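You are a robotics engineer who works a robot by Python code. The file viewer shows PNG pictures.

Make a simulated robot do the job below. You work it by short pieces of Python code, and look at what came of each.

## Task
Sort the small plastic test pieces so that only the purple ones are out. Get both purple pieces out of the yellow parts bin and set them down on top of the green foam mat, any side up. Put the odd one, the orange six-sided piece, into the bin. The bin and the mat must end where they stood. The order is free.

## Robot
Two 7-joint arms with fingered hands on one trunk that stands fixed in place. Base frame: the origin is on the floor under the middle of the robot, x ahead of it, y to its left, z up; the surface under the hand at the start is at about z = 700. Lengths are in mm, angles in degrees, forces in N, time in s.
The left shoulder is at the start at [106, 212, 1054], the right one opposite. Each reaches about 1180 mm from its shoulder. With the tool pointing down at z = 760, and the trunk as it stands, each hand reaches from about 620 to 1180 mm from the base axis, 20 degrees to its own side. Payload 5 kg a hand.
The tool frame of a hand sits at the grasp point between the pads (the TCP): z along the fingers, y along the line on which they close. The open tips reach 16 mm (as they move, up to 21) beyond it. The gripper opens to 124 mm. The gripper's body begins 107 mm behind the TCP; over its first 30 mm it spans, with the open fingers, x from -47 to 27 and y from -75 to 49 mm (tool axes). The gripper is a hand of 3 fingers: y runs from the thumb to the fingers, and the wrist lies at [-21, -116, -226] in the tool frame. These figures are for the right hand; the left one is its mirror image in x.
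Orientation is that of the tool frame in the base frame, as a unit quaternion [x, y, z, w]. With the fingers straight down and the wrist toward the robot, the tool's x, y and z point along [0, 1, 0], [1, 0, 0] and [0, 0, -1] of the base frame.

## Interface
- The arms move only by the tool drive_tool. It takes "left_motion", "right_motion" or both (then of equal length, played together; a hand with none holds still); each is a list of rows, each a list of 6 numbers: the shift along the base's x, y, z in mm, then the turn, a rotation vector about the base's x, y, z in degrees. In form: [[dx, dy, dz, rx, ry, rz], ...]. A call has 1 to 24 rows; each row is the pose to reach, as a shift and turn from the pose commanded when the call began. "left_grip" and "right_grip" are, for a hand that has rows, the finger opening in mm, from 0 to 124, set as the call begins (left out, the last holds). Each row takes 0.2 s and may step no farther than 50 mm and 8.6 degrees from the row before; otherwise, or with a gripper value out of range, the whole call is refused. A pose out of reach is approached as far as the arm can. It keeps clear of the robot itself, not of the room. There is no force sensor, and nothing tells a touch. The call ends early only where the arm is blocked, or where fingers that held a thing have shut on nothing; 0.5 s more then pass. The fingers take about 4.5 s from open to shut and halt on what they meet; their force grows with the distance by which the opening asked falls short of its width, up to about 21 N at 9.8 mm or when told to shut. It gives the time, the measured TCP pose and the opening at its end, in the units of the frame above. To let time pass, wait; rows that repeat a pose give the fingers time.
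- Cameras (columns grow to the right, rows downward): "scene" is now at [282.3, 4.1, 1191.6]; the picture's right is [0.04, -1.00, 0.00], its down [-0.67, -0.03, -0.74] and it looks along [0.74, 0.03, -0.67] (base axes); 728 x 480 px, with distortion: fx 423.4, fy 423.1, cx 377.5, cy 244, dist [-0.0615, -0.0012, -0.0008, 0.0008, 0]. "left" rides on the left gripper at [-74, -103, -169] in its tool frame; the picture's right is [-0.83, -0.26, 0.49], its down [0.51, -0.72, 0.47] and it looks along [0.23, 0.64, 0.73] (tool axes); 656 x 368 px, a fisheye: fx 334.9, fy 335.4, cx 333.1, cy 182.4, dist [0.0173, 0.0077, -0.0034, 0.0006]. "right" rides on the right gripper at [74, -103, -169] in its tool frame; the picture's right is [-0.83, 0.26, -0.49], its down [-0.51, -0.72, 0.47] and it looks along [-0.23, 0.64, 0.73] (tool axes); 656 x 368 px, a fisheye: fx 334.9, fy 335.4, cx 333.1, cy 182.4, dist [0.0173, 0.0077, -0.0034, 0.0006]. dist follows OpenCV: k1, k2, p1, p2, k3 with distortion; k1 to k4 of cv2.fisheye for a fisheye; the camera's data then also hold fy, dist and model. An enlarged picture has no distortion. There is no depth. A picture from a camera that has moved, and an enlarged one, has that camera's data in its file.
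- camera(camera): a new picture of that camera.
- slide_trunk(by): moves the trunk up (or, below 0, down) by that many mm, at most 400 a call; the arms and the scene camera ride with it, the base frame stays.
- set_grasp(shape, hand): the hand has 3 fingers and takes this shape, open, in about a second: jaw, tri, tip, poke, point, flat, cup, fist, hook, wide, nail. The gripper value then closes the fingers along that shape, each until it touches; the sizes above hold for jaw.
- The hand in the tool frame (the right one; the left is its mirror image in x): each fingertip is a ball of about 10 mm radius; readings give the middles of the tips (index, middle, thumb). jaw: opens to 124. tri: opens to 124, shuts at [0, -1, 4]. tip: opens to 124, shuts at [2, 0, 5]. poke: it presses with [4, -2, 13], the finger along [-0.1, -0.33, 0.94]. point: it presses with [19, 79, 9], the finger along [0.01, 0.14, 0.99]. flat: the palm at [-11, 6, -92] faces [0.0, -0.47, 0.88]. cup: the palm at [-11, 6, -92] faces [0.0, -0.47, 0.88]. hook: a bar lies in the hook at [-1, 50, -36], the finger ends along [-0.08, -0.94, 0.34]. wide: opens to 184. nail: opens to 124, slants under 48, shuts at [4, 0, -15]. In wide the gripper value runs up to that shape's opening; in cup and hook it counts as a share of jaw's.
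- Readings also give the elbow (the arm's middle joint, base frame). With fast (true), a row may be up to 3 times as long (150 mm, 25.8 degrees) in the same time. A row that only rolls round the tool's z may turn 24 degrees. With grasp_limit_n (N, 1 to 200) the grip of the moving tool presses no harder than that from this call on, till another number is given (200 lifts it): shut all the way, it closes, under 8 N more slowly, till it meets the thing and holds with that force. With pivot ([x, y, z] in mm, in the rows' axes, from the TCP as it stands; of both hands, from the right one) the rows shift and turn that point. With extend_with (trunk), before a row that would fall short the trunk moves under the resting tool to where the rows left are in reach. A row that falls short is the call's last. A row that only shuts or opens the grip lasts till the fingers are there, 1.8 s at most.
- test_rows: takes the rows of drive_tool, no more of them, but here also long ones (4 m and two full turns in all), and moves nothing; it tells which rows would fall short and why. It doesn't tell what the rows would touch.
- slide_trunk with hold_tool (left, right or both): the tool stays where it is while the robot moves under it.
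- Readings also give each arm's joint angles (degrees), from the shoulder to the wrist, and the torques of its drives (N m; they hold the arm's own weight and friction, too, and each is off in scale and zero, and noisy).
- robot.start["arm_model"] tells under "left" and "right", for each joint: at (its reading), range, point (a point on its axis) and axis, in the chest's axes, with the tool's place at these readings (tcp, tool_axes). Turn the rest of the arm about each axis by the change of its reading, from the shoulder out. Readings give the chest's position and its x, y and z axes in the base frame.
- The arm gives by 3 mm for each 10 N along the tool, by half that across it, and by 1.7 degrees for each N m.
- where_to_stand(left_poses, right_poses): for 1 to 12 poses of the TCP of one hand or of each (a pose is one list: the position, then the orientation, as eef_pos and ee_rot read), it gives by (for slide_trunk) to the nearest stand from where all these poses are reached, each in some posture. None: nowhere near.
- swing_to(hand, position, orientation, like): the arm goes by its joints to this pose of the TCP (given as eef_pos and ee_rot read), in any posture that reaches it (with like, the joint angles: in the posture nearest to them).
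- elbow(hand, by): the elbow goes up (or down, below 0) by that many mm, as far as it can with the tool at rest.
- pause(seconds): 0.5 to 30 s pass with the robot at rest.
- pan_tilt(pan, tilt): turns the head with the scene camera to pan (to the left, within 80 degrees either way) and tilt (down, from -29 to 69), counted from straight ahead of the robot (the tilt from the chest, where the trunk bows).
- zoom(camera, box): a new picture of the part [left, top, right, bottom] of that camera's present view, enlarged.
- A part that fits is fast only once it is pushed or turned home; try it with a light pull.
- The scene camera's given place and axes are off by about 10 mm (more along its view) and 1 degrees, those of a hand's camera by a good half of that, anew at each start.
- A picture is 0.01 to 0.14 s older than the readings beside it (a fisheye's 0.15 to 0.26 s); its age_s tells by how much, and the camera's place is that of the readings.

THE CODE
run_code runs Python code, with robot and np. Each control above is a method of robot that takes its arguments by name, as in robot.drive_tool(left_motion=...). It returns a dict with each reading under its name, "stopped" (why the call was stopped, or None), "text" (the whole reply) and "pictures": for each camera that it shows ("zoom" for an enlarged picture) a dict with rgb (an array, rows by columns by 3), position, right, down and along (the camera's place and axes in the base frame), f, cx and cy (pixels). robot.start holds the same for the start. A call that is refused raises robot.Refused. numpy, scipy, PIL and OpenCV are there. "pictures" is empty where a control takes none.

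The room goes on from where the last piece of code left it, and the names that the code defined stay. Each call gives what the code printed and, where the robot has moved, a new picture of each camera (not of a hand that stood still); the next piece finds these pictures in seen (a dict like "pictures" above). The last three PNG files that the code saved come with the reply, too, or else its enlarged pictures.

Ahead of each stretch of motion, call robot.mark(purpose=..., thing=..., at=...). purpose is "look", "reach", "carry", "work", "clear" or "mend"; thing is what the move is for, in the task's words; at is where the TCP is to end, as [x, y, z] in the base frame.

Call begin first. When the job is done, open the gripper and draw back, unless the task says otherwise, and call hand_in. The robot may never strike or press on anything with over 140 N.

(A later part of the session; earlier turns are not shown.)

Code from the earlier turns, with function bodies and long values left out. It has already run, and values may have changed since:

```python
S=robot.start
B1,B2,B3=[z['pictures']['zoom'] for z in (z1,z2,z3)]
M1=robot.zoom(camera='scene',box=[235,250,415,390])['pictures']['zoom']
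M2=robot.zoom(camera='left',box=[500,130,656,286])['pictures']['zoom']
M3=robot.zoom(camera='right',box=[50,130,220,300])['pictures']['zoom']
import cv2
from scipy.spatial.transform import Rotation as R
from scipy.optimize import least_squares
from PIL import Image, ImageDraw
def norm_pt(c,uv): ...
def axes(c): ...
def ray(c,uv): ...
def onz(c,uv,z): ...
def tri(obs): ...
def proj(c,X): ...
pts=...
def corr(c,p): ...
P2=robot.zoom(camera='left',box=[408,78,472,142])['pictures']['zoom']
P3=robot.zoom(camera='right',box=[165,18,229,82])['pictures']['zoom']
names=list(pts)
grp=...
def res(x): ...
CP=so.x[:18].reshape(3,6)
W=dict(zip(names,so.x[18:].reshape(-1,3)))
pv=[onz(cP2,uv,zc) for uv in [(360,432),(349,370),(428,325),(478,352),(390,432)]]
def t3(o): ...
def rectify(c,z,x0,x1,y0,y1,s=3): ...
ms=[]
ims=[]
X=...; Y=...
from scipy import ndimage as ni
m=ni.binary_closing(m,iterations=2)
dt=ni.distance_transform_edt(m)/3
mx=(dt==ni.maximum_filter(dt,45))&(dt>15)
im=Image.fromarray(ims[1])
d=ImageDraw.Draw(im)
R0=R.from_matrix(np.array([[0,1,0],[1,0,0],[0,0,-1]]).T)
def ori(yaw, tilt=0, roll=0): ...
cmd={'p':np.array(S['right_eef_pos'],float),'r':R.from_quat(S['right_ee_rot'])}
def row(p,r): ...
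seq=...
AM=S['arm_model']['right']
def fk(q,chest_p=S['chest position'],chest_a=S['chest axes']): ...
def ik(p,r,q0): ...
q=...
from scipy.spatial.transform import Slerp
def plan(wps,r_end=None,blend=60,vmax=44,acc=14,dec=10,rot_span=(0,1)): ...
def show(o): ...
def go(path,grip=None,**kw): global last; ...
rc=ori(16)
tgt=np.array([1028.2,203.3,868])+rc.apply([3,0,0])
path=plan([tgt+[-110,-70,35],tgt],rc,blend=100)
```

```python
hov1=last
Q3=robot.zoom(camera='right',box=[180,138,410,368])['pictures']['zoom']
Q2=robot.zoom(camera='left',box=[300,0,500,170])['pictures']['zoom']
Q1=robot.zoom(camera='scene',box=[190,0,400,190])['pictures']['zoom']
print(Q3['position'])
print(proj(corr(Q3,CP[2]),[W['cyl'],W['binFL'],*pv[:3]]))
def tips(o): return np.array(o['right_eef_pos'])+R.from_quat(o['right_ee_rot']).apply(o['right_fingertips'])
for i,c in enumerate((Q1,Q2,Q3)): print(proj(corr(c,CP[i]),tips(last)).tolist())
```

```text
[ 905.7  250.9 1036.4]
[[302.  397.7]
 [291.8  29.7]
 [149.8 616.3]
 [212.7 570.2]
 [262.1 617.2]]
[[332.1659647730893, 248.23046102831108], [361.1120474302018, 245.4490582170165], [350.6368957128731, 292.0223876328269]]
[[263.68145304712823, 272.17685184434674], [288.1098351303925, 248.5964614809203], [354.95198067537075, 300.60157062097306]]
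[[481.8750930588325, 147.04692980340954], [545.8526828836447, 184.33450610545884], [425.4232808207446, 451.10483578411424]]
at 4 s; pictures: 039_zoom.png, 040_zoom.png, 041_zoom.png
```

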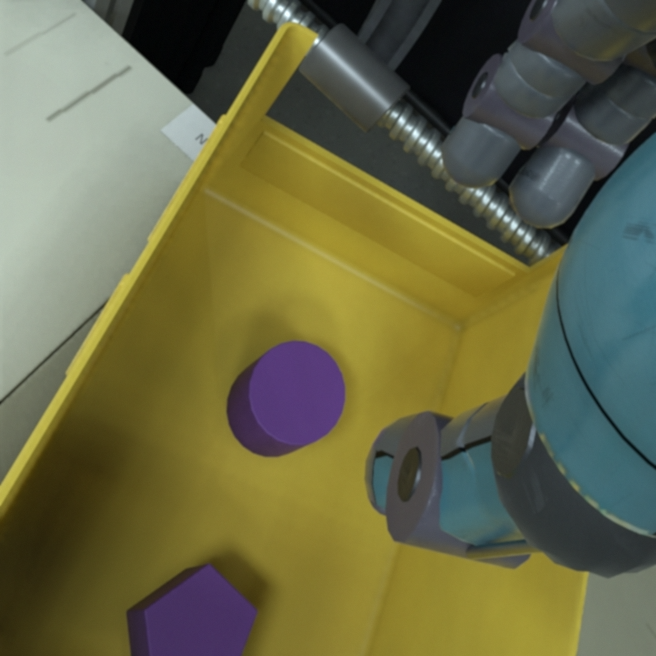

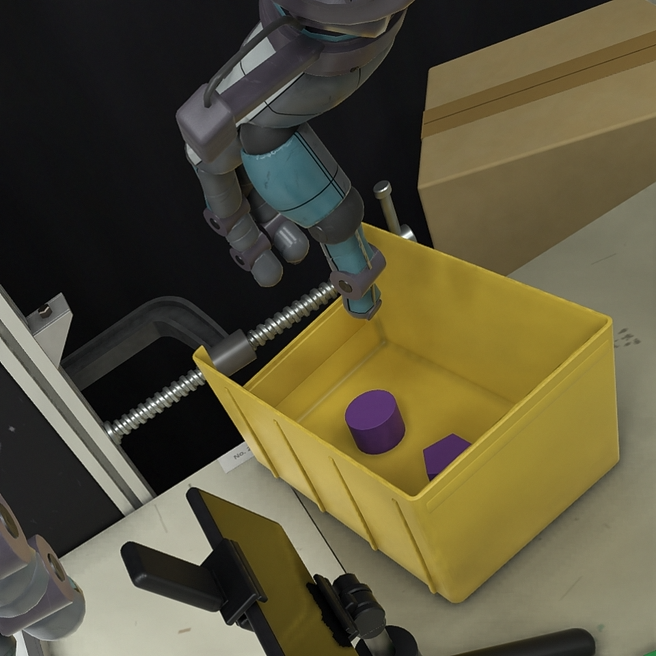

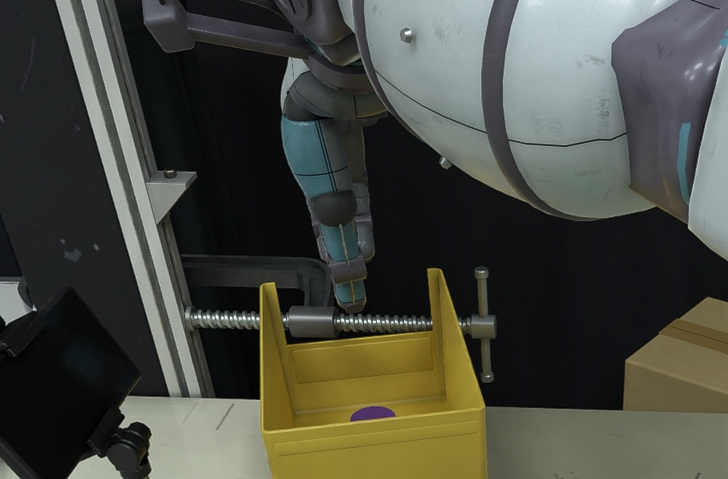

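```python
pts['cyl'].append((2,Q3,(297,393)))
pts['p0']=[(1,P2,(360,432)),(2,Q3,(143,611))]
pts['p1']=[(1,P2,(349,370)),(2,Q3,(209,564))]
pts['p2']=[(1,P2,(428,325)),(2,Q3,(258,611))]
pts['fFR']=[(0,B1,(443,232)),(1,P2,(246,83)),(2,Q3,(460,328))]
pts['fFL']=[(0,B1,(260,251)),(2,P3,(163,130)),(2,Q3,(206,191))]
known=[(2,Q3,(475,155),tips(hov1)[0],4),(2,Q3,(543,194),tips(hov1)[1],4),(1,Q2,(267,271),tips(hov1)[0],2),(1,Q2,(292,248),tips(hov1)[1],2)]
grp['pur']=['cyl','p0','p1','p2']
def solve():
    global CP,W,names
    names=list(pts)
    def res(x):
        cp=x[:18].reshape(3,6); X=x[18:].reshape(-1,3); r=[]; D=dict(zip(names,X))
        for k,P in zip(names,X):
            for i,c,uv in pts[k]: r+=list((proj(corr(c,cp[i]),P)[0]-uv)/(1.0 if k[0] in 'mLTX' else 2.5))
        for i,c,uv,P,s in known: r+=list((proj(corr(c,cp[i]),P)[0]-uv)/s)
        for g,ks in grp.items():
            z=np.array([D[k][2] for k in ks]); r+=list((z-z.mean())/(0.3 if g in('mat','hex') else 1))
        r+=list(cp[0]/[6,6,10,.6,.6,.6])+list(cp[1]/[3.5,3.5,5,.35,.35,.35])+list(cp[2]/[3.5,3.5,5,.35,.35,.35])
        return np.array(r)
    x0=np.r_[CP.ravel(),np.concatenate([tri([(corr(c,CP[i]),uv) for i,c,uv in pts[k]])[0] for k in names])]
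    so=least_squares(res,x0); CP=so.x[:18].reshape(3,6); print(np.round(CP,2).tolist(),so.cost)
    W=dict(zip(names,so.x[18:].reshape(-1,3)))
solve()
for k in names: print(k,W[k])
print('thumb knuckle',rc.inv().apply(t3([(0,Q1,(333,205)),(1,Q2,(336,215))])[0]-hov1['right_eef_pos']))
print('thumb dist joint side',rc.inv().apply(t3([(1,Q2,(345,286)),(2,Q3,(409,474))])[0]-hov1['right_eef_pos']))
print('index dist joint side',rc.inv().apply(t3([(1,Q2,(236,260)),(2,Q3,(479,86))])[0]-hov1['right_eef_pos']))
print('index mid joint side',rc.inv().apply(t3([(1,Q2,(211,221)),(2,Q3,(536,8))])[0]-hov1['right_eef_pos']))
print('boss',t3([(0,Q1,(312,322)),(1,Q2,(232,350)),(2,Q3,(355,77))]))
```

```text
[[-0.46, -2.83, 5.61, -0.15, 0.11, -0.34], [-2.03, 0.18, -3.96, -0.31, -0.1, -0.5], [1.78, -1.33, 5.79, -0.54, -0.23, 0.2]] 23.44201302373779
matA [765.1 168.3 711.6]
matB [750.2 -11.6 711.6]
matC [570.2   3.  711.5]
matD [585.4 183.5 711.5]
L1 [742.4  68.8 711.6]
L2 [736.9   3.2 711.8]
T1 [640.8  79.4 711.7]
T2 [586.9  16.7 711.6]
X1 [719.  158.3 711.6]
X2 [620.8  99.6 711.8]
binNL [861.7 233.9 821.6]
binNR [902.6  90.7 820.9]
binFL [1084.7  296.4  821.6]
binFR [1125.5  153.   821.3]
botNL [866.8 232.9 695.3]
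botNR [905.7  94.7 694.9]
cyl [1032.1  205.1  730.3]
h0 [628.3 149.1 743.2]
h1 [626.5 130.3 743.2]
h2 [609.5 122.1 743.2]
h3 [594.  132.8 743.2]
h4 [595.5 151.9 743.2]
h5 [612.6 160.1 743.2]
p0 [949.3 202.1 730.6]
p1 [970.5 194.2 730.2]
p2 [969.7 171.8 730.3]
fFR [1120.7  158.1  700.1]
fFL [1083.   288.5  701.5]
thumb knuckle [  3.  -57.  -65.2]
thumb dist joint side [ 11.4 -54.1 -21.8]
index dist joint side [ 22.3  43.8 -17.7]
index mid joint side [ 30.7  31.4 -60.2]
boss (array([1130.9,  271.2,  769.7]), array([4. , 4.8, 2.6]))
at 4 s; pictures: none, as the robot has not moved
```

```python
g1=np.array([1031,204.6,723])+rc.apply([3,0,0])
go(plan([g1],rc,vmax=30,acc=12,dec=6),grip=57)
Z3=robot.zoom(camera='right',box=[230,138,460,368])['pictures']['zoom']
Z2=robot.zoom(camera='left',box=[370,40,490,160])['pictures']['zoom']
```

```text
t 5.8 stopped None pos [1029.5, 208.7, 730.3] cmd [1030.2  207.5  723. ] roterr [ 0.5 -2.1 -0.2] gap 55.4
 tips [[8.2, 38.4, 5.4], [-16.2, 37.0, 4.6], [0.2, -38.8, 4.2]] q [118.7, -6.9, -84.9, 36.0, 58.6, -52.4, 34.9] elbow [571.8, -119.3, 985.3] chest [87.5, -1.1, 1067.0]
clock: 5.8
left_eef_pos: [614.0, 373.4, 1082.5]
left_ee_rot: [0.708, 0.707, 0.0, 0.001]
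left_finger_gap: 123.5
left_shape: jaw
left_fingertips: [[-8.7, 70.9, 4.6], [16.8, 70.8, 5.0], [-0.3, -72.5, 1.9]]
left_joint angles: [98.5, 61.1, -14.2, 123.0, 73.1, -113.8, 39.1]
left_joint torques: [27.33, 12.55, 10.07, -2.36, -0.73, 1.07, 0.19]
left_elbow: [330.7, 627.9, 967.1]
right_eef_pos: [1029.5, 208.7, 730.3]
right_ee_rot: [0.603, 0.798, 0.015, 0.012]
right_finger_gap: 55.4
right_shape: jaw
right_fingertips: [[8.2, 38.4, 5.4], [-16.2, 37.0, 4.6], [0.2, -38.8, 4.2]]
right_joint angles: [118.7, -6.9, -84.9, 36.0, 58.6, -52.4, 34.9]
right_joint torques: [46.0, -0.36, 6.19, 1.51, -0.04, 0.35, 0.24]
right_elbow: [571.8, -119.3, 985.3]
right joints allow a turn about the tool's z of: [30.0, -20.0]
trunk travel left (down, up): [-243.0, 321.0]
chest position: [87.5, -1.1, 1067.0]
chest axes: [[0.7924, 0.0004, -0.61], [0.0, 1.0, 0.0006], [0.61, -0.0005, 0.7924]]
head pan, tilt: [2.5, 41.9]
Traceback (most recent call last):
  File "code13", line 3, in <module>
    go(plan([g1],rc,vmax=30,acc=12,dec=6),grip=57)
    ~~^^^^^^^^^^^^^^^^^^^^^^^^^^^^^^^^^^^^^^^^^^^^
  File "code10", line 36, in go
    print(last['text']); raise RuntimeError('fell short')
                         ^^^^^^^^^^^^^^^^^^^^^^^^^^^^^^^^
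RuntimeError: fell short
at 6 s; pictures: scene, right
```

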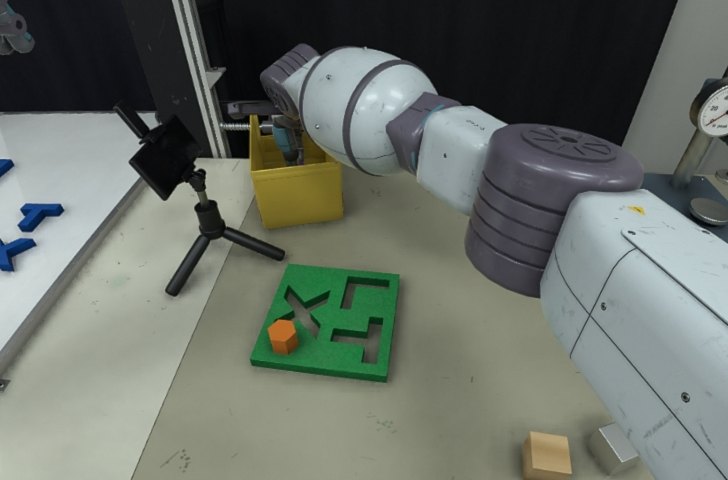

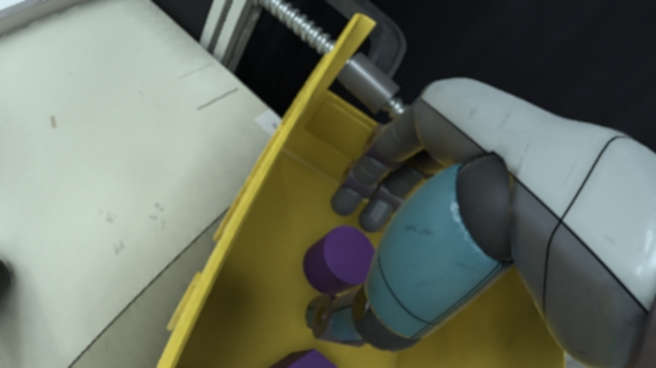

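```python
print(hov1['right_joint torques'],last['right_joint torques'])
o=robot.zoom(camera='right',box=[230,68,480,368]);Z3=o['pictures']['zoom']; print(o['text'])
Z2=robot.zoom(camera='left',box=[350,10,540,180])['pictures']['zoom']
Z1=robot.zoom(camera='scene',box=[200,80,400,235])['pictures']['zoom']
print(tips(last))
print(Z3['position'],Z2['position'],Z1['position'])
```

```text
[56.12, 0.33, 10.04, 2.75, -0.25, 0.78, 0.03] [46.0, -0.36, 6.19, 1.51, -0.04, 0.35, 0.24]
1.89 times; it has an f, cx and cy of its own
[[1064.4  227.1  726.4]
 [1069.7  203.3  727.1]
 [ 992.3  198.3  724.6]]
[903.8 250.3 895.9] [ 510.1  300.5 1251.6] [ 279.5    3.4 1192.6]
at 6 s; pictures: 044_zoom.png, 045_zoom.png, 046_zoom.png
```

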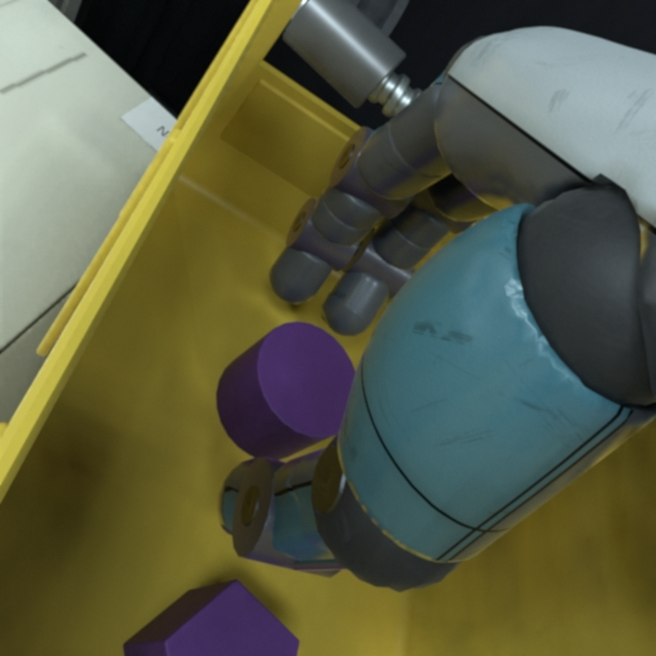

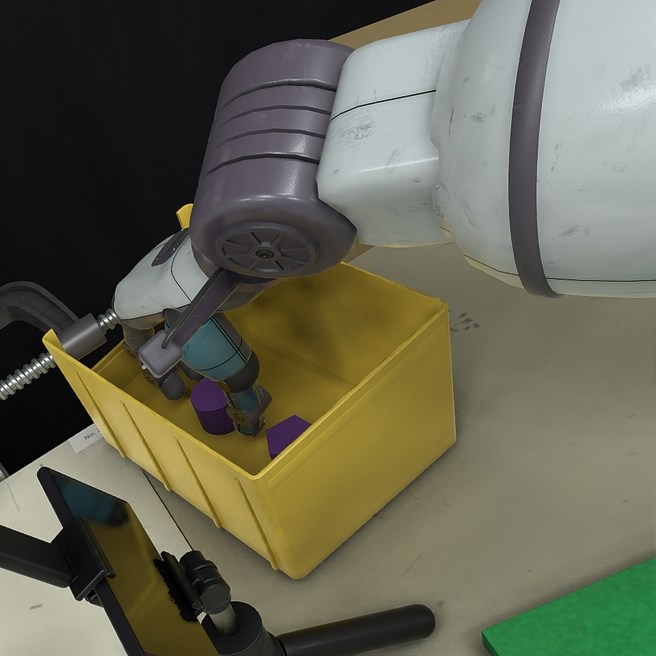

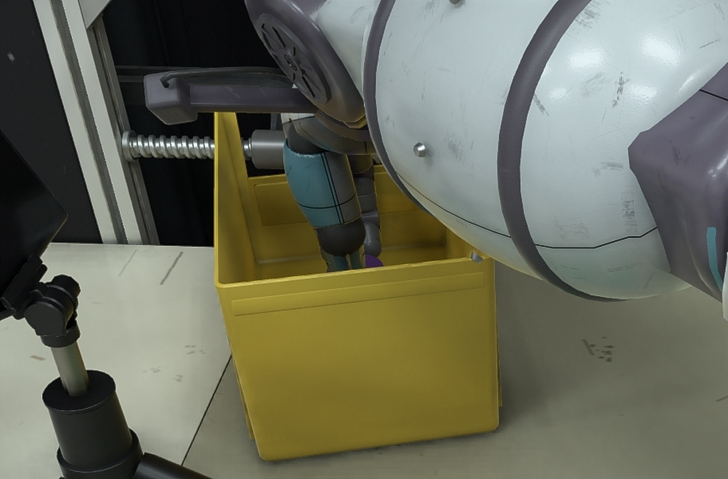

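```python
low1=last
def overlay(c,i,P,name,lines=()):
    cc=corr(c,CP[i]); im=Image.fromarray(np.array(c['rgb'])); d=ImageDraw.Draw(im)
    for u,v in proj(cc,P): d.ellipse([u-2.5,v-2.5,u+2.5,v+2.5],outline='red')
    for l in lines: d.line([tuple(x) for x in proj(cc,l)],fill='cyan')
    im.save(name)
def circ(c,r=19): return np.array([np.array(c)+[r*np.cos(a),r*np.sin(a),0] for a in np.linspace(0,2*np.pi,40)])
PP=[W[k] for k in ('binNL','binNR','binFL','binFR','botNL','botNR','cyl','p0','p1','p2','fFL')]+list(tips(last))
for i,c in enumerate((Z1,Z2,Z3)): overlay(c,i,PP,'ov%d.png'%i,[circ(W['cyl']),circ(W['cyl']-[0,0,30])])
for o in (S,hov1,low1):
    t,T,P=fk(o['right_joint angles'],o['chest position'],o['chest axes'])
    print(t,o['right_eef_pos'],(T*R.from_quat(o['right_ee_rot']).inv()).as_rotvec(degrees=True),'wrist',P[5])
print(hov1['text'])
print(robot.test_rows(right_motion=[[0,0,0,0,0,0]])['text'])
o=robot.camera(camera='right'); print(o.keys(),o['text'])
```

```text
[ 592.6 -101.7 1035.4] [592.3, -101.3, 1036.6] [-0.  -0.   0.1] wrist [ 476.7 -122.9 1260.8]
[1026.8  207.   866.2] [1026.8, 206.7, 867.2] [-0.   0.1 -0. ] wrist [ 922.3  153.7 1091.9]
[1029.7  208.4  731. ] [1029.5, 208.7, 730.3] [ 0.1  0.  -0. ] wrist [915.9 153.7 951.8]
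clock: 3.6
left_eef_pos: [616.7, 374.7, 1081.7]
left_ee_rot: [0.708, 0.707, 0.0, 0.0]
left_finger_gap: 123.5
left_shape: jaw
left_fingertips: [[-8.7, 70.9, 4.6], [16.8, 70.8, 5.0], [-0.3, -72.5, 1.9]]
left_joint angles: [98.8, 61.0, -14.3, 123.0, 73.2, -114.0, 39.1]
left_joint torques: [26.09, 13.4, 10.63, -3.1, -0.69, 1.18, 0.16]
left_elbow: [332.0, 628.0, 967.1]
right_eef_pos: [1026.8, 206.7, 867.2]
right_ee_rot: [0.601, 0.799, 0.001, -0.002]
right_finger_gap: 64.2
right_shape: jaw
right_fingertips: [[7.5, 42.0, 5.2], [-15.1, 42.1, 5.0], [-0.3, -42.9, 4.2]]
right_joint angles: [127.7, -6.3, -81.6, 37.5, 65.3, -62.5, 31.2]
right_joint torques: [56.12, 0.33, 10.04, 2.75, -0.25, 0.78, 0.03]
right_elbow: [577.7, -124.4, 1057.0]
right joints allow a turn about the tool's z of: [40.0, -30.0]
trunk travel left (down, up): [-243.0, 321.0]
chest position: [90.9, 0.4, 1065.0]
chest axes: [[0.7903, 0.0, -0.6127], [0.0, 1.0, 0.0], [0.6127, 0.0, 0.7903]]
head pan, tilt: [2.5, 41.9]
every row is in reach
right fingertips at the last pose, as now bent (base frame): [[1065.0, 226.0, 718.0], [1070.0, 202.0, 718.0], [993.0, 197.0, 719.0]]
dict_keys(['stopped', 'text', 'taken', 'pictures']) taken
at 6 s; pictures: scene, ov0.png, ov1.png, ov2.png
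```

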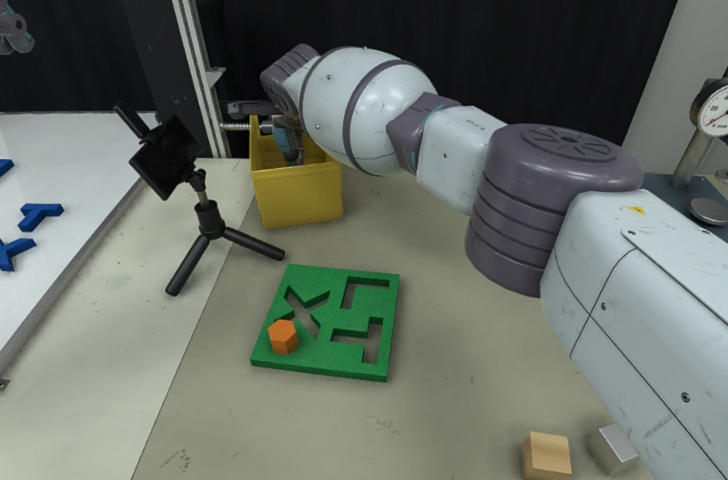

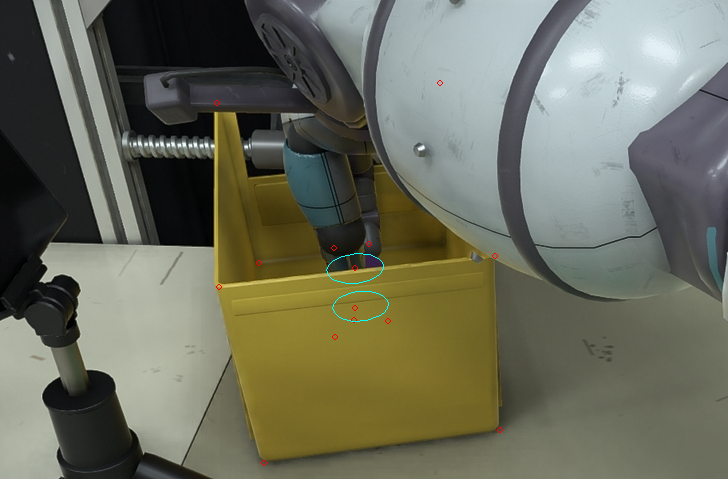

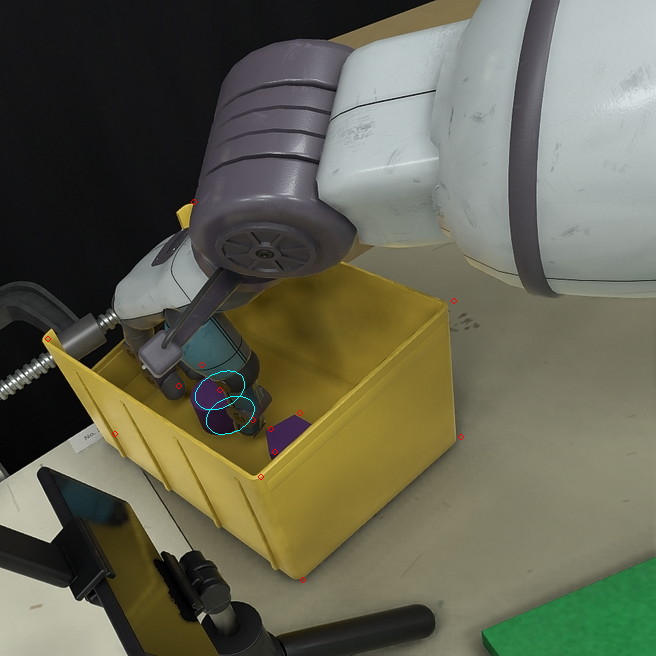

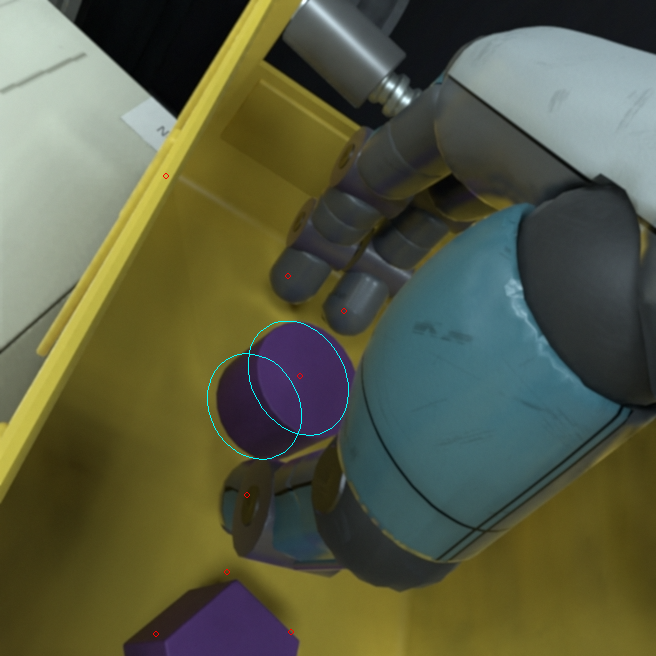

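```python
Y2=robot.zoom(camera='left',box=[380,65,460,135])['pictures']['zoom']
Y1=robot.zoom(camera='scene',box=[255,110,345,175])['pictures']['zoom']
Y3=robot.zoom(camera='right',box=[280,80,450,250])['pictures']['zoom']
for n,c in (('y1',Y1),('y2',Y2),('y3',Y3)):
    Image.fromarray((255*(np.array(c['rgb'])/255.)**0.6).astype(np.uint8)).save(n+'.png')
print(proj(corr(Z2,CP[1]),[W['matA']]))
```

```text
[[484.8 629.4]]
at 6 s; pictures: y1.png, y2.png, y3.png
```

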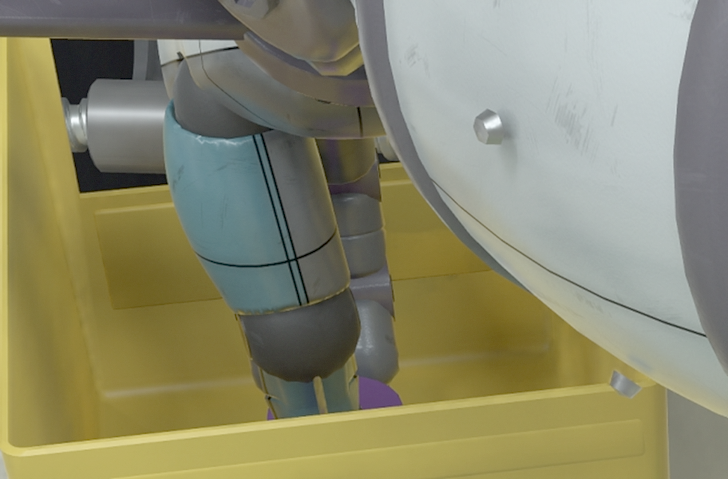

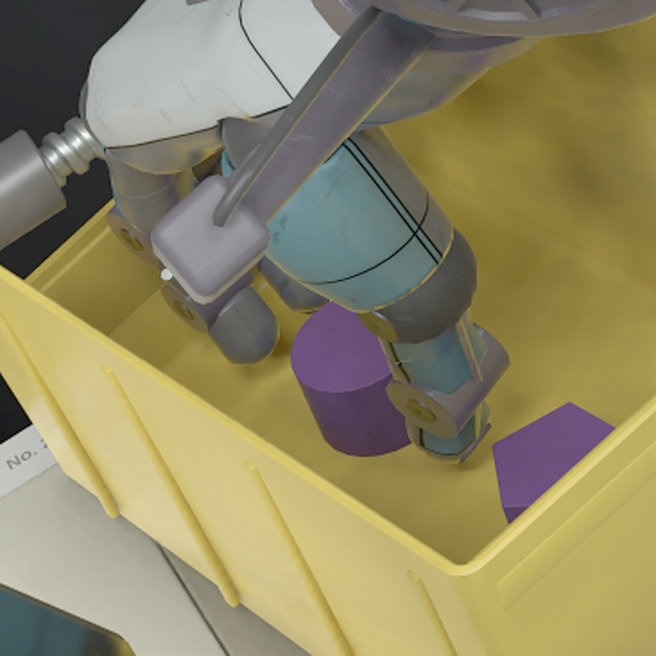

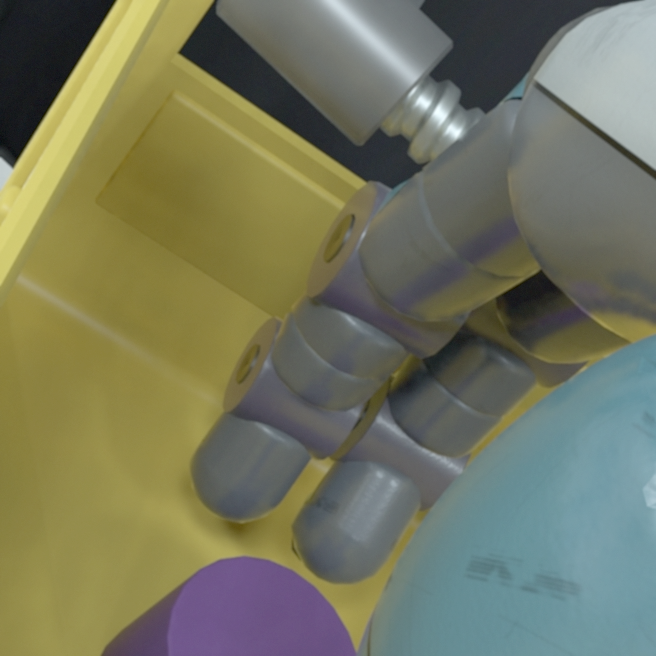

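```python
def chain(o,side):
    M=S['arm_model'][side]; q=o[side+'_joint angles']
    P=np.array(M['point'],float);A=np.array(M['axis'],float);t=np.array(M['tcp'],float);T=np.array(M['tool_axes'],float)
    for i in range(7):
        r=R.from_rotvec(A[i]/np.linalg.norm(A[i])*np.radians(q[i]-M['at'][i])); c=P[i].copy()
        if i<6: P[i+1:]=r.apply(P[i+1:]-c)+c; A[i+1:]=r.apply(A[i+1:])
        t=r.apply(t-c)+c;T=r.apply(T)
    C=np.array(o['chest axes']);cp=np.array(o['chest position'])
    return P@C+cp,A@C,t@C+cp,T@C
def Yg(o,side):
    P,A,t,T=chain(o,side); cols=[]
    for pt,n in (((P[1]+P[3])/2,3),((P[3]+P[5])/2,4),(P[5],4),(t+np.array([-15,-60,-150])@T,7),(t+np.array([0,0,-70])@T,7)):
        cols.append([(A[j]@np.cross((pt-P[j])/1000,[0,0,9.81]) if j<n else 0) for j in range(7)])
    return np.array(cols).T
np.set_printoptions(precision=2)
data=[(S,'left'),(S,'right'),(hov1,'left'),(low1,'left'),(hov1,'right')]
sg=np.array([2,2,1,1,.1,.1,.1])
Am=np.vstack([Yg(o,s)/sg[:,None] for o,s in data]); b=np.concatenate([np.array(o[s+'_joint torques'])/sg for o,s in data])
mm=np.linalg.lstsq(Am,b,rcond=None)[0]; print(mm)
for o,s in data+[(low1,'right')]: print(s,np.array(o[s+'_joint torques'])-Yg(o,s)@mm)
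P,A,t,T=chain(low1,'right'); print(A)
for nm,pt in (('thumb',tips(low1)[2]),('middle',tips(low1)[1])):
    J=np.array([np.cross(A[j],(pt-P[j])/1000) for j in range(7)]); print(nm,'per 10 N up',-J@[0,0,10])
    d=np.array(low1['right_joint torques'])-Yg(low1,'right')@mm
    F=np.linalg.lstsq(-J/sg[:,None],d/sg,rcond=None)[0]; print(F,d+J@F)
print(np.array(low1['right_joint angles'])-hov1['right_joint angles'])
np.set_printoptions(precision=1)
```

```text
[-99.38 111.55 -53.91   0.47   0.76]
left [ 0.29 -2.6  -0.54 -0.01 -0.14  0.07 -0.04]
right [ 0.48 -0.84 -0.08  1.1   0.03 -0.38  0.01]
left [-0.48 -1.11  0.07 -1.47 -0.15  0.15 -0.04]
left [ 0.81 -2.05 -0.5  -0.72 -0.18  0.03 -0.01]
right [ 2.25  0.35 -0.73  0.93  0.09 -0.26 -0.08]
right [-7.48  2.32 -4.19 -0.97  0.33 -0.7   0.12]
[[ 0.   -1.   -0.  ]
 [-0.15  0.   -0.99]
 [ 0.98  0.12 -0.15]
 [ 0.16 -0.09  0.98]
 [ 0.73  0.68 -0.06]
 [ 0.65 -0.67  0.36]
 [ 0.61  0.17 -0.77]]
thumb per 10 N up [-8.89  0.64 -2.96 -0.9   0.19 -0.8  -0.14]
[-0.13 -0.9  10.54] [ 1.86  2.43 -1.24 -0.39 -0.   -0.03  0.2 ]
middle per 10 N up [-9.66  0.65 -2.92 -0.98  0.68 -1.35 -0.04]
[-3.75 -1.1  10.5 ] [ 1.44  1.21 -1.41  0.58  0.   -0.    0.14]
[-9.  -0.6 -3.3 -1.5 -6.7 10.1  3.7]
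at 6 s; pictures: none, as the robot has not moved
```

```python
def grip(g,**kw):
    global last
    last=robot.drive_tool(right_motion=[[0,0,0,0,0,0]],right_grip=g,**kw); show(last); print(last['right_joint torques']); return last
grip(0,grasp_limit_n=12)
Z3=robot.zoom(camera='right',box=[230,138,460,368])['pictures']['zoom']
Z2=robot.zoom(camera='left',box=[380,65,460,135])['pictures']['zoom']
```

```text
t 7.5 stopped None pos [1030.1, 208.8, 720.6] cmd [1030.2  207.5  723. ] roterr [ 0.3 -0.   0. ] gap 28.4
 tips [[8.6, 21.9, 5.8], [-16.0, 22.5, 5.1], [-0.3, -27.6, 4.1]] q [118.5, -8.3, -84.0, 32.7, 60.6, -53.2, 31.6] elbow [568.0, -107.0, 983.2] chest [90.0, 0.9, 1067.1]
[55.78, -2.97, 8.52, 3.66, -0.24, 0.84, 0.15]
at 7 s; pictures: scene, right, 054_zoom.png, 055_zoom.png
```

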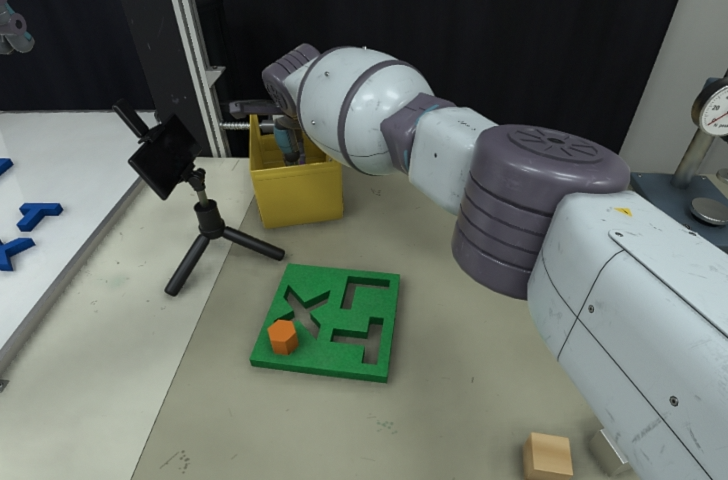

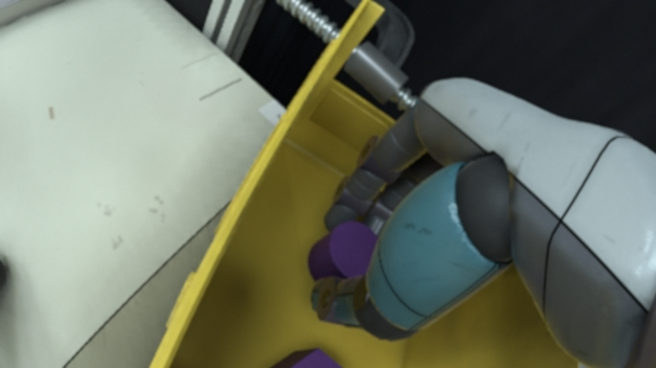

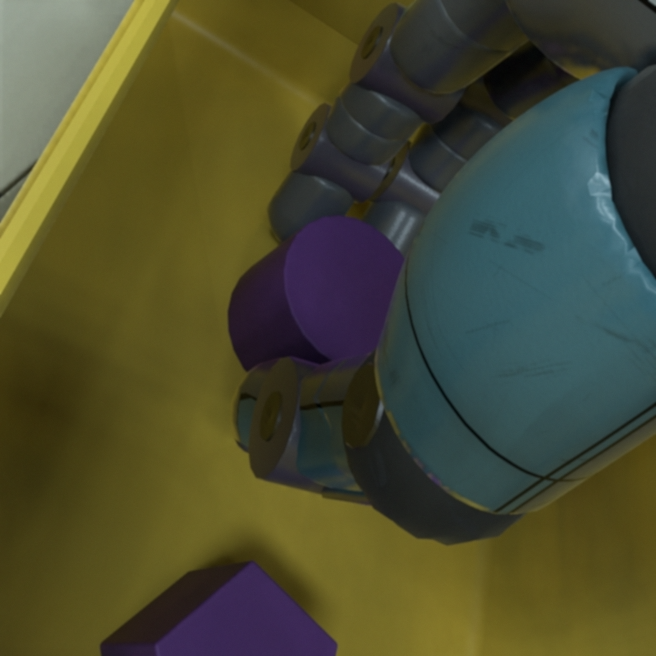

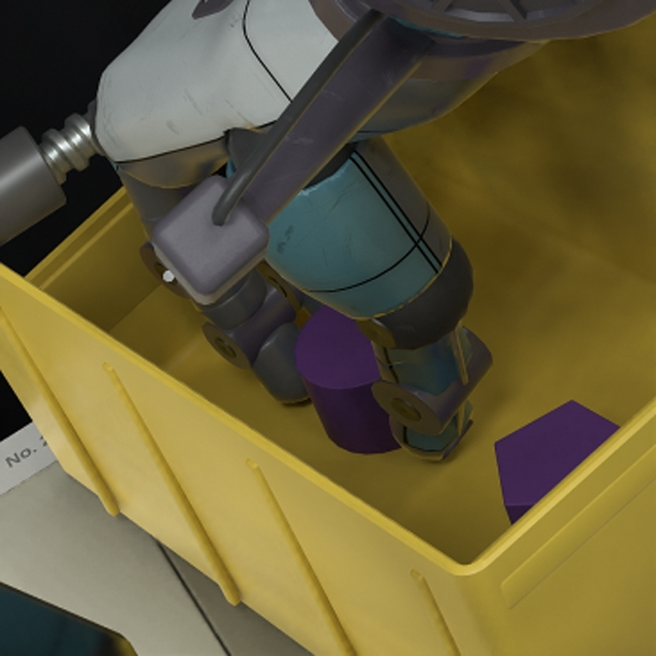

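```python
held1=last
pts['p0'].append((2,Z3,(157,645))); pts['p1'].append((2,Z3,(252,561))); pts['p2'].append((2,Z3,(336,645)))
solve()
for k in ('matA','matB','matC','matD','cyl','p0','p1','p2','h0','h3','binNL','binNR'): print(k,W[k])
rm=ori(-5)
spotB=np.array([690.5,24,0])
pB=spotB-rm.apply([-3.7,-1.5,0]); pB[2]=734
path=plan([[cmd['p'][0],cmd['p'][1],880],[pB[0],pB[1],870],pB],rm,blend=[(70,70),(110,100)],vmax=42,acc=10,dec=6,rot_span=(0.2,0.85))
print(len(path),robot.test_rows(right_motion=[row(*s) for s in path])['text'])
robot.mark(purpose='carry',thing='purple cylinder onto the green foam mat',at=[float(x) for x in pB])
go(path); print(last['right_joint torques'])
Z3=robot.zoom(camera='right',box=[200,138,430,368])['pictures']['zoom']
Z2=robot.zoom(camera='left',box=[500,120,656,286])['pictures']['zoom']
Z1=robot.zoom(camera='scene',box=[235,240,435,390])['pictures']['zoom']
```

```text
[[-1.45, -3.05, 4.02, -0.13, 0.24, -0.48], [-0.67, 2.0, -6.06, -0.2, -0.13, -0.67], [-1.28, -2.23, 1.96, -0.58, 0.23, -0.07]] 44.043047261398875
matA [762.8 167.1 714.1]
matB [748.5 -12.3 714.1]
matC [568.7   2.4 714. ]
matD [583.7 182.1 713.9]
cyl [1029.9  204.4  732.3]
p0 [946.6 200.9 733.7]
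p1 [967.8 193.2 733.3]
p2 [966.6 170.8 733.8]
h0 [626.3 148.  745.6]
h3 [592.2 131.8 745.6]
binNL [858.6 233.  823.7]
binNR [900.1  90.3 823.2]
20 every row is in reach
right fingertips at the last pose, as now bent (base frame): [[715.0, 34.0, 729.0], [714.0, 9.0, 729.0], [665.0, 30.0, 730.0]]
t 9.4 stopped stopped in row 6 (right hand): the held thing left the tool; the commanded pose is now the measured one pos [998.2, 189.5, 868.8] cmd [692.3  27.6 734. ] roterr [ 0.1 -0.3 20.5] gap 1.0
 tips [[8.0, 8.9, 5.3], [-14.7, 8.7, 4.8], [-0.1, -12.3, 4.1]] q [127.2, 0.4, -82.9, 51.2, 62.7, -65.0, 39.2] elbow [584.7, -178.3, 1055.3] chest [88.7, -0.6, 1069.7]
clock: 9.4
left_eef_pos: [616.5, 374.4, 1083.0]
left_ee_rot: [0.708, 0.707, 0.0, 0.0]
left_finger_gap: 123.5
left_shape: jaw
left_fingertips: [[-8.7, 70.9, 4.6], [16.8, 70.8, 5.0], [-0.3, -72.5, 1.9]]
left_joint angles: [98.3, 61.1, -14.2, 123.1, 73.1, -113.6, 39.1]
left_joint torques: [27.07, 11.41, 10.15, -2.09, -0.77, 1.01, 0.09]
left_elbow: [331.8, 628.3, 970.0]
right_eef_pos: [998.2, 189.5, 868.8]
right_ee_rot: [0.605, 0.796, 0.003, 0.001]
right_finger_gap: 1.0
right_shape: jaw
right_fingertips: [[8.0, 8.9, 5.3], [-14.7, 8.7, 4.8], [-0.1, -12.3, 4.1]]
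right_joint angles: [127.2, 0.4, -82.9, 51.2, 62.7, -65.0, 39.2]
right_joint torques: [56.24, -0.1, 12.74, 2.57, -0.42, 0.5, 0.15]
right_elbow: [584.7, -178.3, 1055.3]
right joints allow a turn about the tool's z of: [60.0, -50.0]
trunk travel left (down, up): [-245.0, 319.0]
chest position: [88.7, -0.6, 1069.7]
chest axes: [[0.7918, 0.0002, -0.6108], [0.0001, 1.0, 0.0004], [0.6108, -0.0004, 0.7918]]
head pan, tilt: [2.5, 41.9]
stopped in row 6 (right hand): the held thing left the tool; the commanded pose is now the measured one
Traceback (most recent call last):
  File "code19", line 12, in <module>
    go(path); print(last['right_joint torques'])
    ~~^^^^^^
  File "code10", line 36, in go
    print(last['text']); raise RuntimeError('fell short')
                         ^^^^^^^^^^^^^^^^^^^^^^^^^^^^^^^^
RuntimeError: fell short
at 9 s; pictures: scene, right
```

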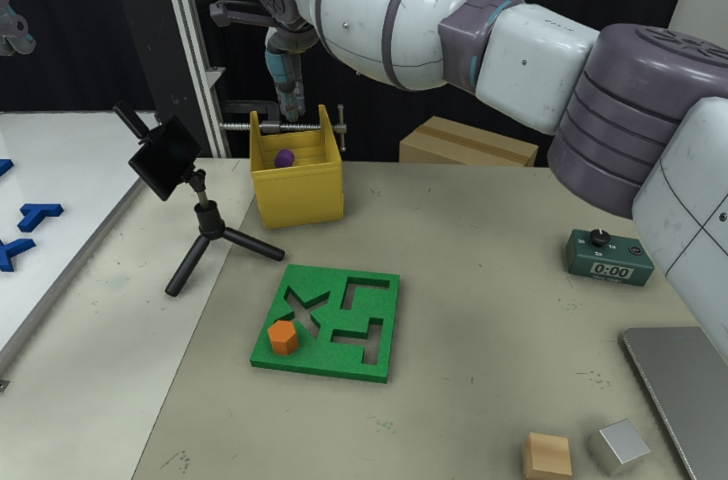

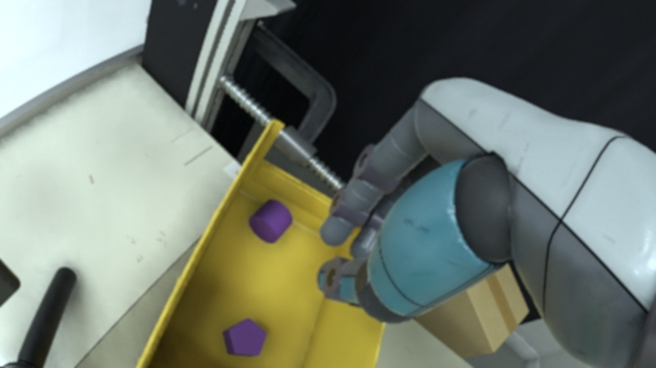

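```python
cmd['p']=np.array(last['right_eef_pos'],float); cmd['r']=R.from_quat(last['right_ee_rot']); hov2=last
A3=robot.zoom(camera='right',box=[170,170,368,368])['pictures']['zoom']
A2=robot.zoom(camera='left',box=[385,55,470,140])['pictures']['zoom']
A1=robot.zoom(camera='scene',box=[245,115,345,190])['pictures']['zoom']
```

```text
at 9 s; pictures: 060_zoom.png, 061_zoom.png, 062_zoom.png
```

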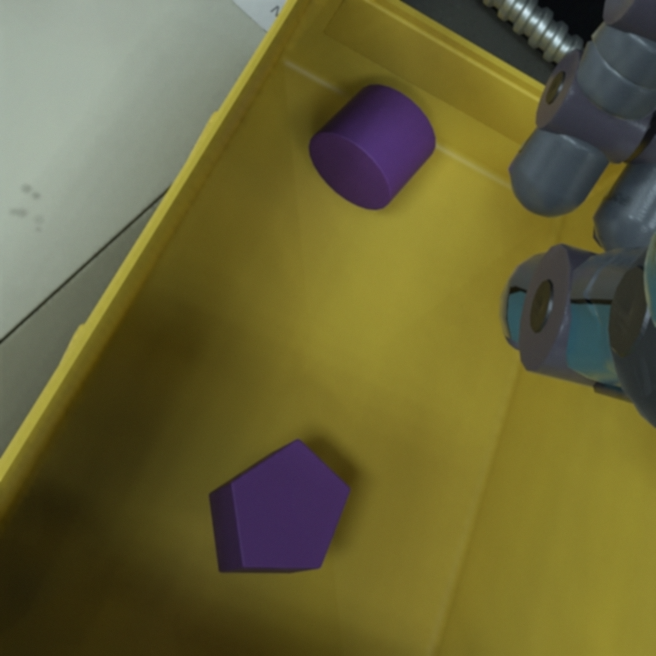

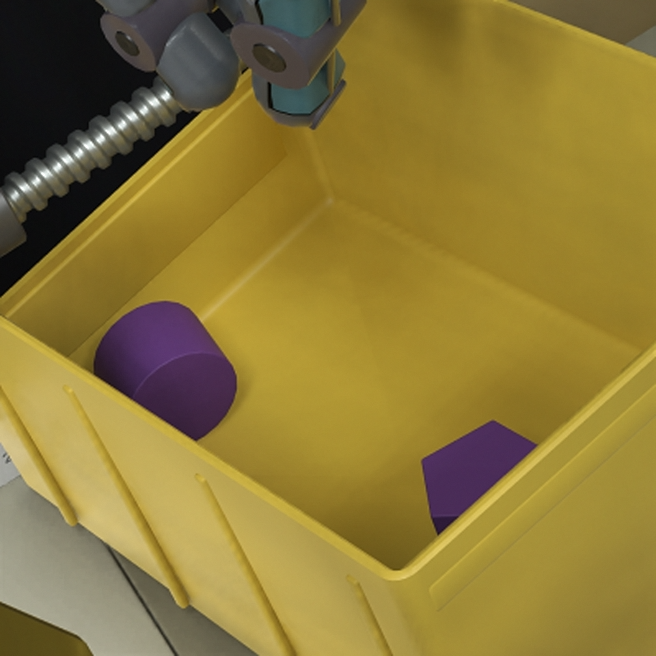

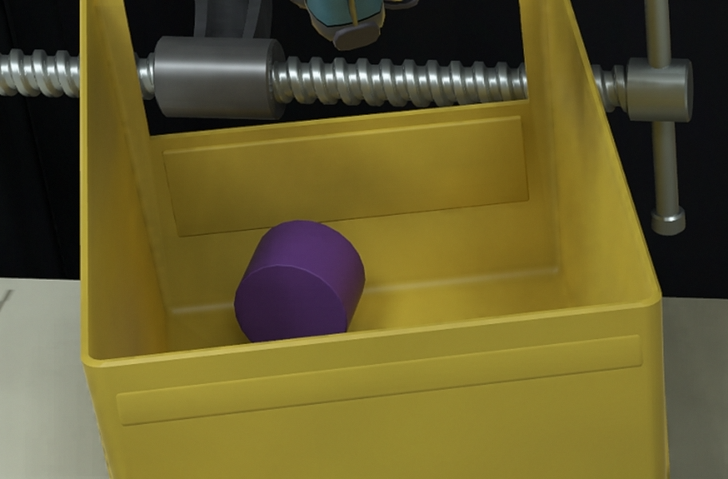

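```python
def purple(c):
    f=np.array(c['rgb']).astype(float); m=(f[...,2]>f[...,1]*1.35+5)&(f[...,0]>f[...,1]*1.15)
    return ni.binary_opening(ni.binary_closing(m,iterations=2),iterations=2)
def contour(m,seed):
    l,n=ni.label(m); mm=(l==l[seed[1],seed[0]]).astype(np.uint8)
    return max(cv2.findContours(mm,cv2.RETR_EXTERNAL,cv2.CHAIN_APPROX_NONE)[0],key=len)[:,0].astype(float)
def hulldist(uv,pp):
    h=cv2.convexHull(uv.astype(np.float32),returnPoints=False)[:,0]; a=uv[h]; b=np.roll(a,-1,0); e=b-a
    n=np.c_[e[:,1],-e[:,0]]; n/=np.linalg.norm(n,axis=1)[:,None]+1e-9
    n*=np.sign(((a-a.mean(0))*n).sum(1))[:,None]
    return ((pp[:,None]-a[None])*n[None]).sum(2).max(1)
def cylpts(c,yaw,el,r,h):
    a=np.array([np.cos(yaw)*np.cos(el),np.sin(yaw)*np.cos(el),np.sin(el)]); u=np.array([-np.sin(yaw),np.cos(yaw),0]); v=np.cross(a,u)
    t=np.linspace(0,2*np.pi,72,endpoint=False)[:,None]; ring=r*(np.cos(t)*u+np.sin(t)*v)
    return np.vstack([c+ring+a*h/2,c+ring-a*h/2])
# per-picture pose noise: re-fit with per-view offsets
pts['p0']+= [(2,A3,(231,481)),(1,A2,(431,517))]; pts['p1']+=[(2,A3,(299,439)),(1,A2,(422,461))]; pts['p2']+=[(2,A3,(350,490)),(1,A2,(493,420))]
pts['fFR']+=[(1,A2,(329,201)),(0,A1,(557,270))]; pts['fFL']+=[(2,A3,(284,62)),(0,A1,(171,312))]
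def key(i,c): return (i,)+tuple(np.round(c['position'],1))
def solve():
    global CP,W,names,VP
    names=list(pts); ks=sorted({key(i,c) for k in names for i,c,uv in pts[k]}|{key(k[0],k[1]) for k in known}); nv=len(ks)
    obs=[(j,i,ks.index(key(i,c)),np.array(c['position']),axes(c),norm_pt(c,uv),c['f']/(1.0 if k[0] in 'mLTX' else 1.5 if k[0] in 'hp' else 3)) for j,k in enumerate(names) for i,c,uv in pts[k]]
    obs+=[(len(names)+j,i,ks.index(key(i,c)),np.array(c['position']),axes(c),norm_pt(c,uv),c['f']/s) for j,(i,c,uv,P,s) in enumerate(known)]
    J,I,V,PO,AX,NP,WT=[np.array(x) for x in zip(*obs)]; KP=np.array([k[3] for k in known])
    def res(x):
        cp=x[:18].reshape(3,6); vp=x[18:18+6*nv].reshape(nv,6); X=x[18+6*nv:].reshape(-1,3); D=dict(zip(names,X))
        p=cp[I]+vp[V]; q=np.einsum('ni,nij->nj',np.vstack([X,KP])[J]-PO,AX)-p[:,:3]
        q=R.from_rotvec(np.radians(p[:,3:])).inv().apply(q)
        r=list(((q[:,:2]/q[:,2:]-NP)*WT[:,None]).ravel())
        for g,kk in grp.items():
            z=np.array([D[k][2] for k in kk]); r+=list((z-z.mean())/(0.3 if g in('mat','hex','pur') else 1))
        r+=list(cp[0]/[6,6,10,.6,.6,.6])+list(cp[1]/[3.5,3.5,5,.35,.35,.35])+list(cp[2]/[3.5,3.5,5,.35,.35,.35])+list((vp/[.7,.7,.7,.12,.12,.12]).ravel())
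        return np.array(r)
    x0=np.r_[CP.ravel(),np.zeros(6*nv),np.concatenate([tri([(corr(c,CP[i]),uv) for i,c,uv in pts[k]])[0] for k in names])]
    so=least_squares(res,x0); CP=so.x[:18].reshape(3,6); print(np.round(CP,2).tolist(),so.cost)
    VP=dict(zip(ks,so.x[18:18+6*nv].reshape(nv,6))); W=dict(zip(names,so.x[18+6*nv:].reshape(-1,3)))
def cal(i,c): return corr(c,CP[i]+VP.get(key(i,c),0))
solve()
for k in names: print(k,W[k])
O=(W['binNL']+W['binNR'])/2; U=(W['binFL']+W['binFR'])/2-O; U[2]=0; U/=np.linalg.norm(U); Vv=np.array([-U[1],U[0],0]); print('bin yaw',np.degrees(np.arctan2(U[1],U[0])))
def tobin(p): return np.array([(p-O)@U,(p-O)@Vv,p[2]])
c1=contour(purple(A1),(300,280)); c1=c1[c1[:,1]<328]
c2=contour(purple(A2),(170,370)); c2=c2[c2[:,1]<372+(c2[:,0]-95)*.62]
c3=contour(purple(A3),(370,150))
def f(x):
    P=cylpts(x[:3],x[3],x[4],x[5],x[6])
    return np.concatenate([hulldist(proj(cal(i,c),P),cc[::3]) for i,(c,cc) in enumerate(((A1,c1),(A2,c2),(A3,c3)))])
s=least_squares(f,[1065,245,722,.1,0,19,30],loss='soft_l1'); print(s.x[:3],np.degrees(s.x[3:5]),s.x[5:],s.fun.std(),tobin(s.x[:3])); CY=s.x
for k in ('fFL','fFR','binFL','binFR','cyl'): print(k,tobin(W[k]))
pv=np.array([onz(cal(2,A3),uv,W['p0'][2]) for uv in [(231,481),(299,439),(350,490),(319,569),(244,566)]]); pc=pv.mean(0); print('pent',pc,tobin(pc),np.hypot(*(pv-pc).T[:2]),np.degrees(np.arctan2((pv-pc)[:,1],(pv-pc)[:,0])))
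def t3(o): return tri([(cal(i,c),uv) for i,c,uv in o])
for nm,o in (('lipL',[(0,A1,(150,136)),(2,Q3,(267,116))]),('panelTL',[(0,A1,(164,152)),(2,Q3,(265,134)),(2,Y3,(175,93))]),('panelBL',[(0,A1,(180,236)),(2,Q3,(243,167)),(2,Y3,(96,203)),(2,A3,(324,36))])):
    x,e=t3(o); print(nm,x,e,tobin(x))
```

```text
[[-1.77, -3.95, 7.45, -0.13, 0.14, -0.26], [-1.8, 0.18, -3.21, -0.23, -0.11, -0.43], [-0.4, -2.59, 5.57, -0.44, -0.08, 0.18]] 32.610274706962485
matA [765.  168.6 714. ]
matB [749.9 -10.4 714. ]
matC [570.9   4.4 713.9]
matD [586.3 183.9 713.9]
L1 [742.3  69.6 714. ]
L2 [736.7   4.3 714.2]
T1 [641.2  80.3 714.1]
T2 [587.5  18.  714.1]
X1 [719.2 158.7 714. ]
X2 [621.3 100.4 714.2]
binNL [861.1 233.8 823.4]
binNR [901.7  91.3 822.9]
binFL [1083.5  295.8  823.4]
binFR [1124.1  153.   823.2]
botNL [866.5 232.8 697.6]
botNR [905.1  95.2 697.3]
cyl [1031.4  205.   732.3]
h0 [628.8 149.6 745.5]
h1 [627.  130.9 745.4]
h2 [610.  122.8 745.4]
h3 [594.7 133.4 745.4]
h4 [596.1 152.4 745.5]
h5 [613.1 160.5 745.4]
p0 [949.2 201.8 732.3]
p1 [970.1 194.  732.1]
p2 [969.  171.7 732.3]
fFR [1119.6  158.1  702.6]
fFL [1081.7  287.8  704. ]
bin yaw 15.545036901831365
[1067.6  237.6  724.7] [-203.8  101.8] [17.1 31.5] 4.821814968602573 [199.5  22.4 724.7]
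fFL [226.5  67.  704. ]
fFR [228.3 -68.1 702.6]
binFL [230.5  74.2 823.4]
binFR [231.2 -74.2 823.2]
cyl [155.9   0.7 732.3]
pent [954.2 183.4 732.3] [ 75.7   0.6 732.3] [19.2 18.9 18.8 19.  18.6] [ 104.4   32.7  -39.4 -111.7  177.7]
lipL [1090.4  286.   766.5] [0.1 0.1] [234.5  62.9 766.5]
panelTL [1086.3  281.7  763.8] [1.2 0.7 1.6] [229.3  59.9 763.8]
panelBL [1086.5  281.5  731.8] [0.8 0.4 1.7 1.2] [229.5  59.7 731.8]
at 9 s; pictures: none, as the robot has not moved
```

```python
face=[np.array(x,float) for x in ([(236,300),(250,275),(280,265),(320,275),(345,305),(346,325)],[(133,397),(150,375),(175,358),(200,352),(225,359),(237,382),(225,415),(200,437)],[(310,147),(318,136),(335,135),(360,148),(382,173),(389,195),(372,209),(340,197),(317,170)])]
def f(x):
    P=cylpts(x[:3],x[3],x[4],x[5],x[6])
    return np.concatenate([hulldist(proj(cal(i,c),P),cc[::8]) for i,(c,cc) in enumerate(((A1,c1),(A2,c2),(A3,c3)))]+[3*hulldist(proj(cal(i,c),P[72:]),face[i]) for i,c in enumerate((A1,A2,A3))])
s=least_squares(f,[1072,240,722,.1,0,19,30],x_scale=[1,1,1,.03,.03,1,1]); print(s.x[:3],np.degrees(s.x[3:5]),s.x[5:],s.fun.std(),tobin(s.x[:3])); CY=s.x
P=cylpts(CY[:3],*CY[3:]); print(np.array([tobin(p) for p in P]).max(0),np.array([tobin(p) for p in P]).min(0))
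def overlay(c,i,P,name,lines=()):
    cc=cal(i,c); im=Image.fromarray(np.array(c['rgb'])); d=ImageDraw.Draw(im)
    for u,v in proj(cc,P): d.ellipse([u-2.5,v-2.5,u+2.5,v+2.5],outline='red')
    for l in lines: d.line([tuple(x) for x in proj(cc,l)],fill='cyan')
    im.save(name)
for i,c in enumerate((A1,A2,A3)): overlay(c,i,[CY[:3]],'ov%d.png'%i,[P[:72],P[72:]])
```

```text
[1069.1  237.5  722.3] [ 0.1 -1.3] [17.9 29.6] 3.2423160243298783 [201.   21.9 722.3]
[220.   43.1 740.5] [181.9   0.7 704. ]
at 9 s; pictures: ov0.png, ov1.png, ov2.png
```

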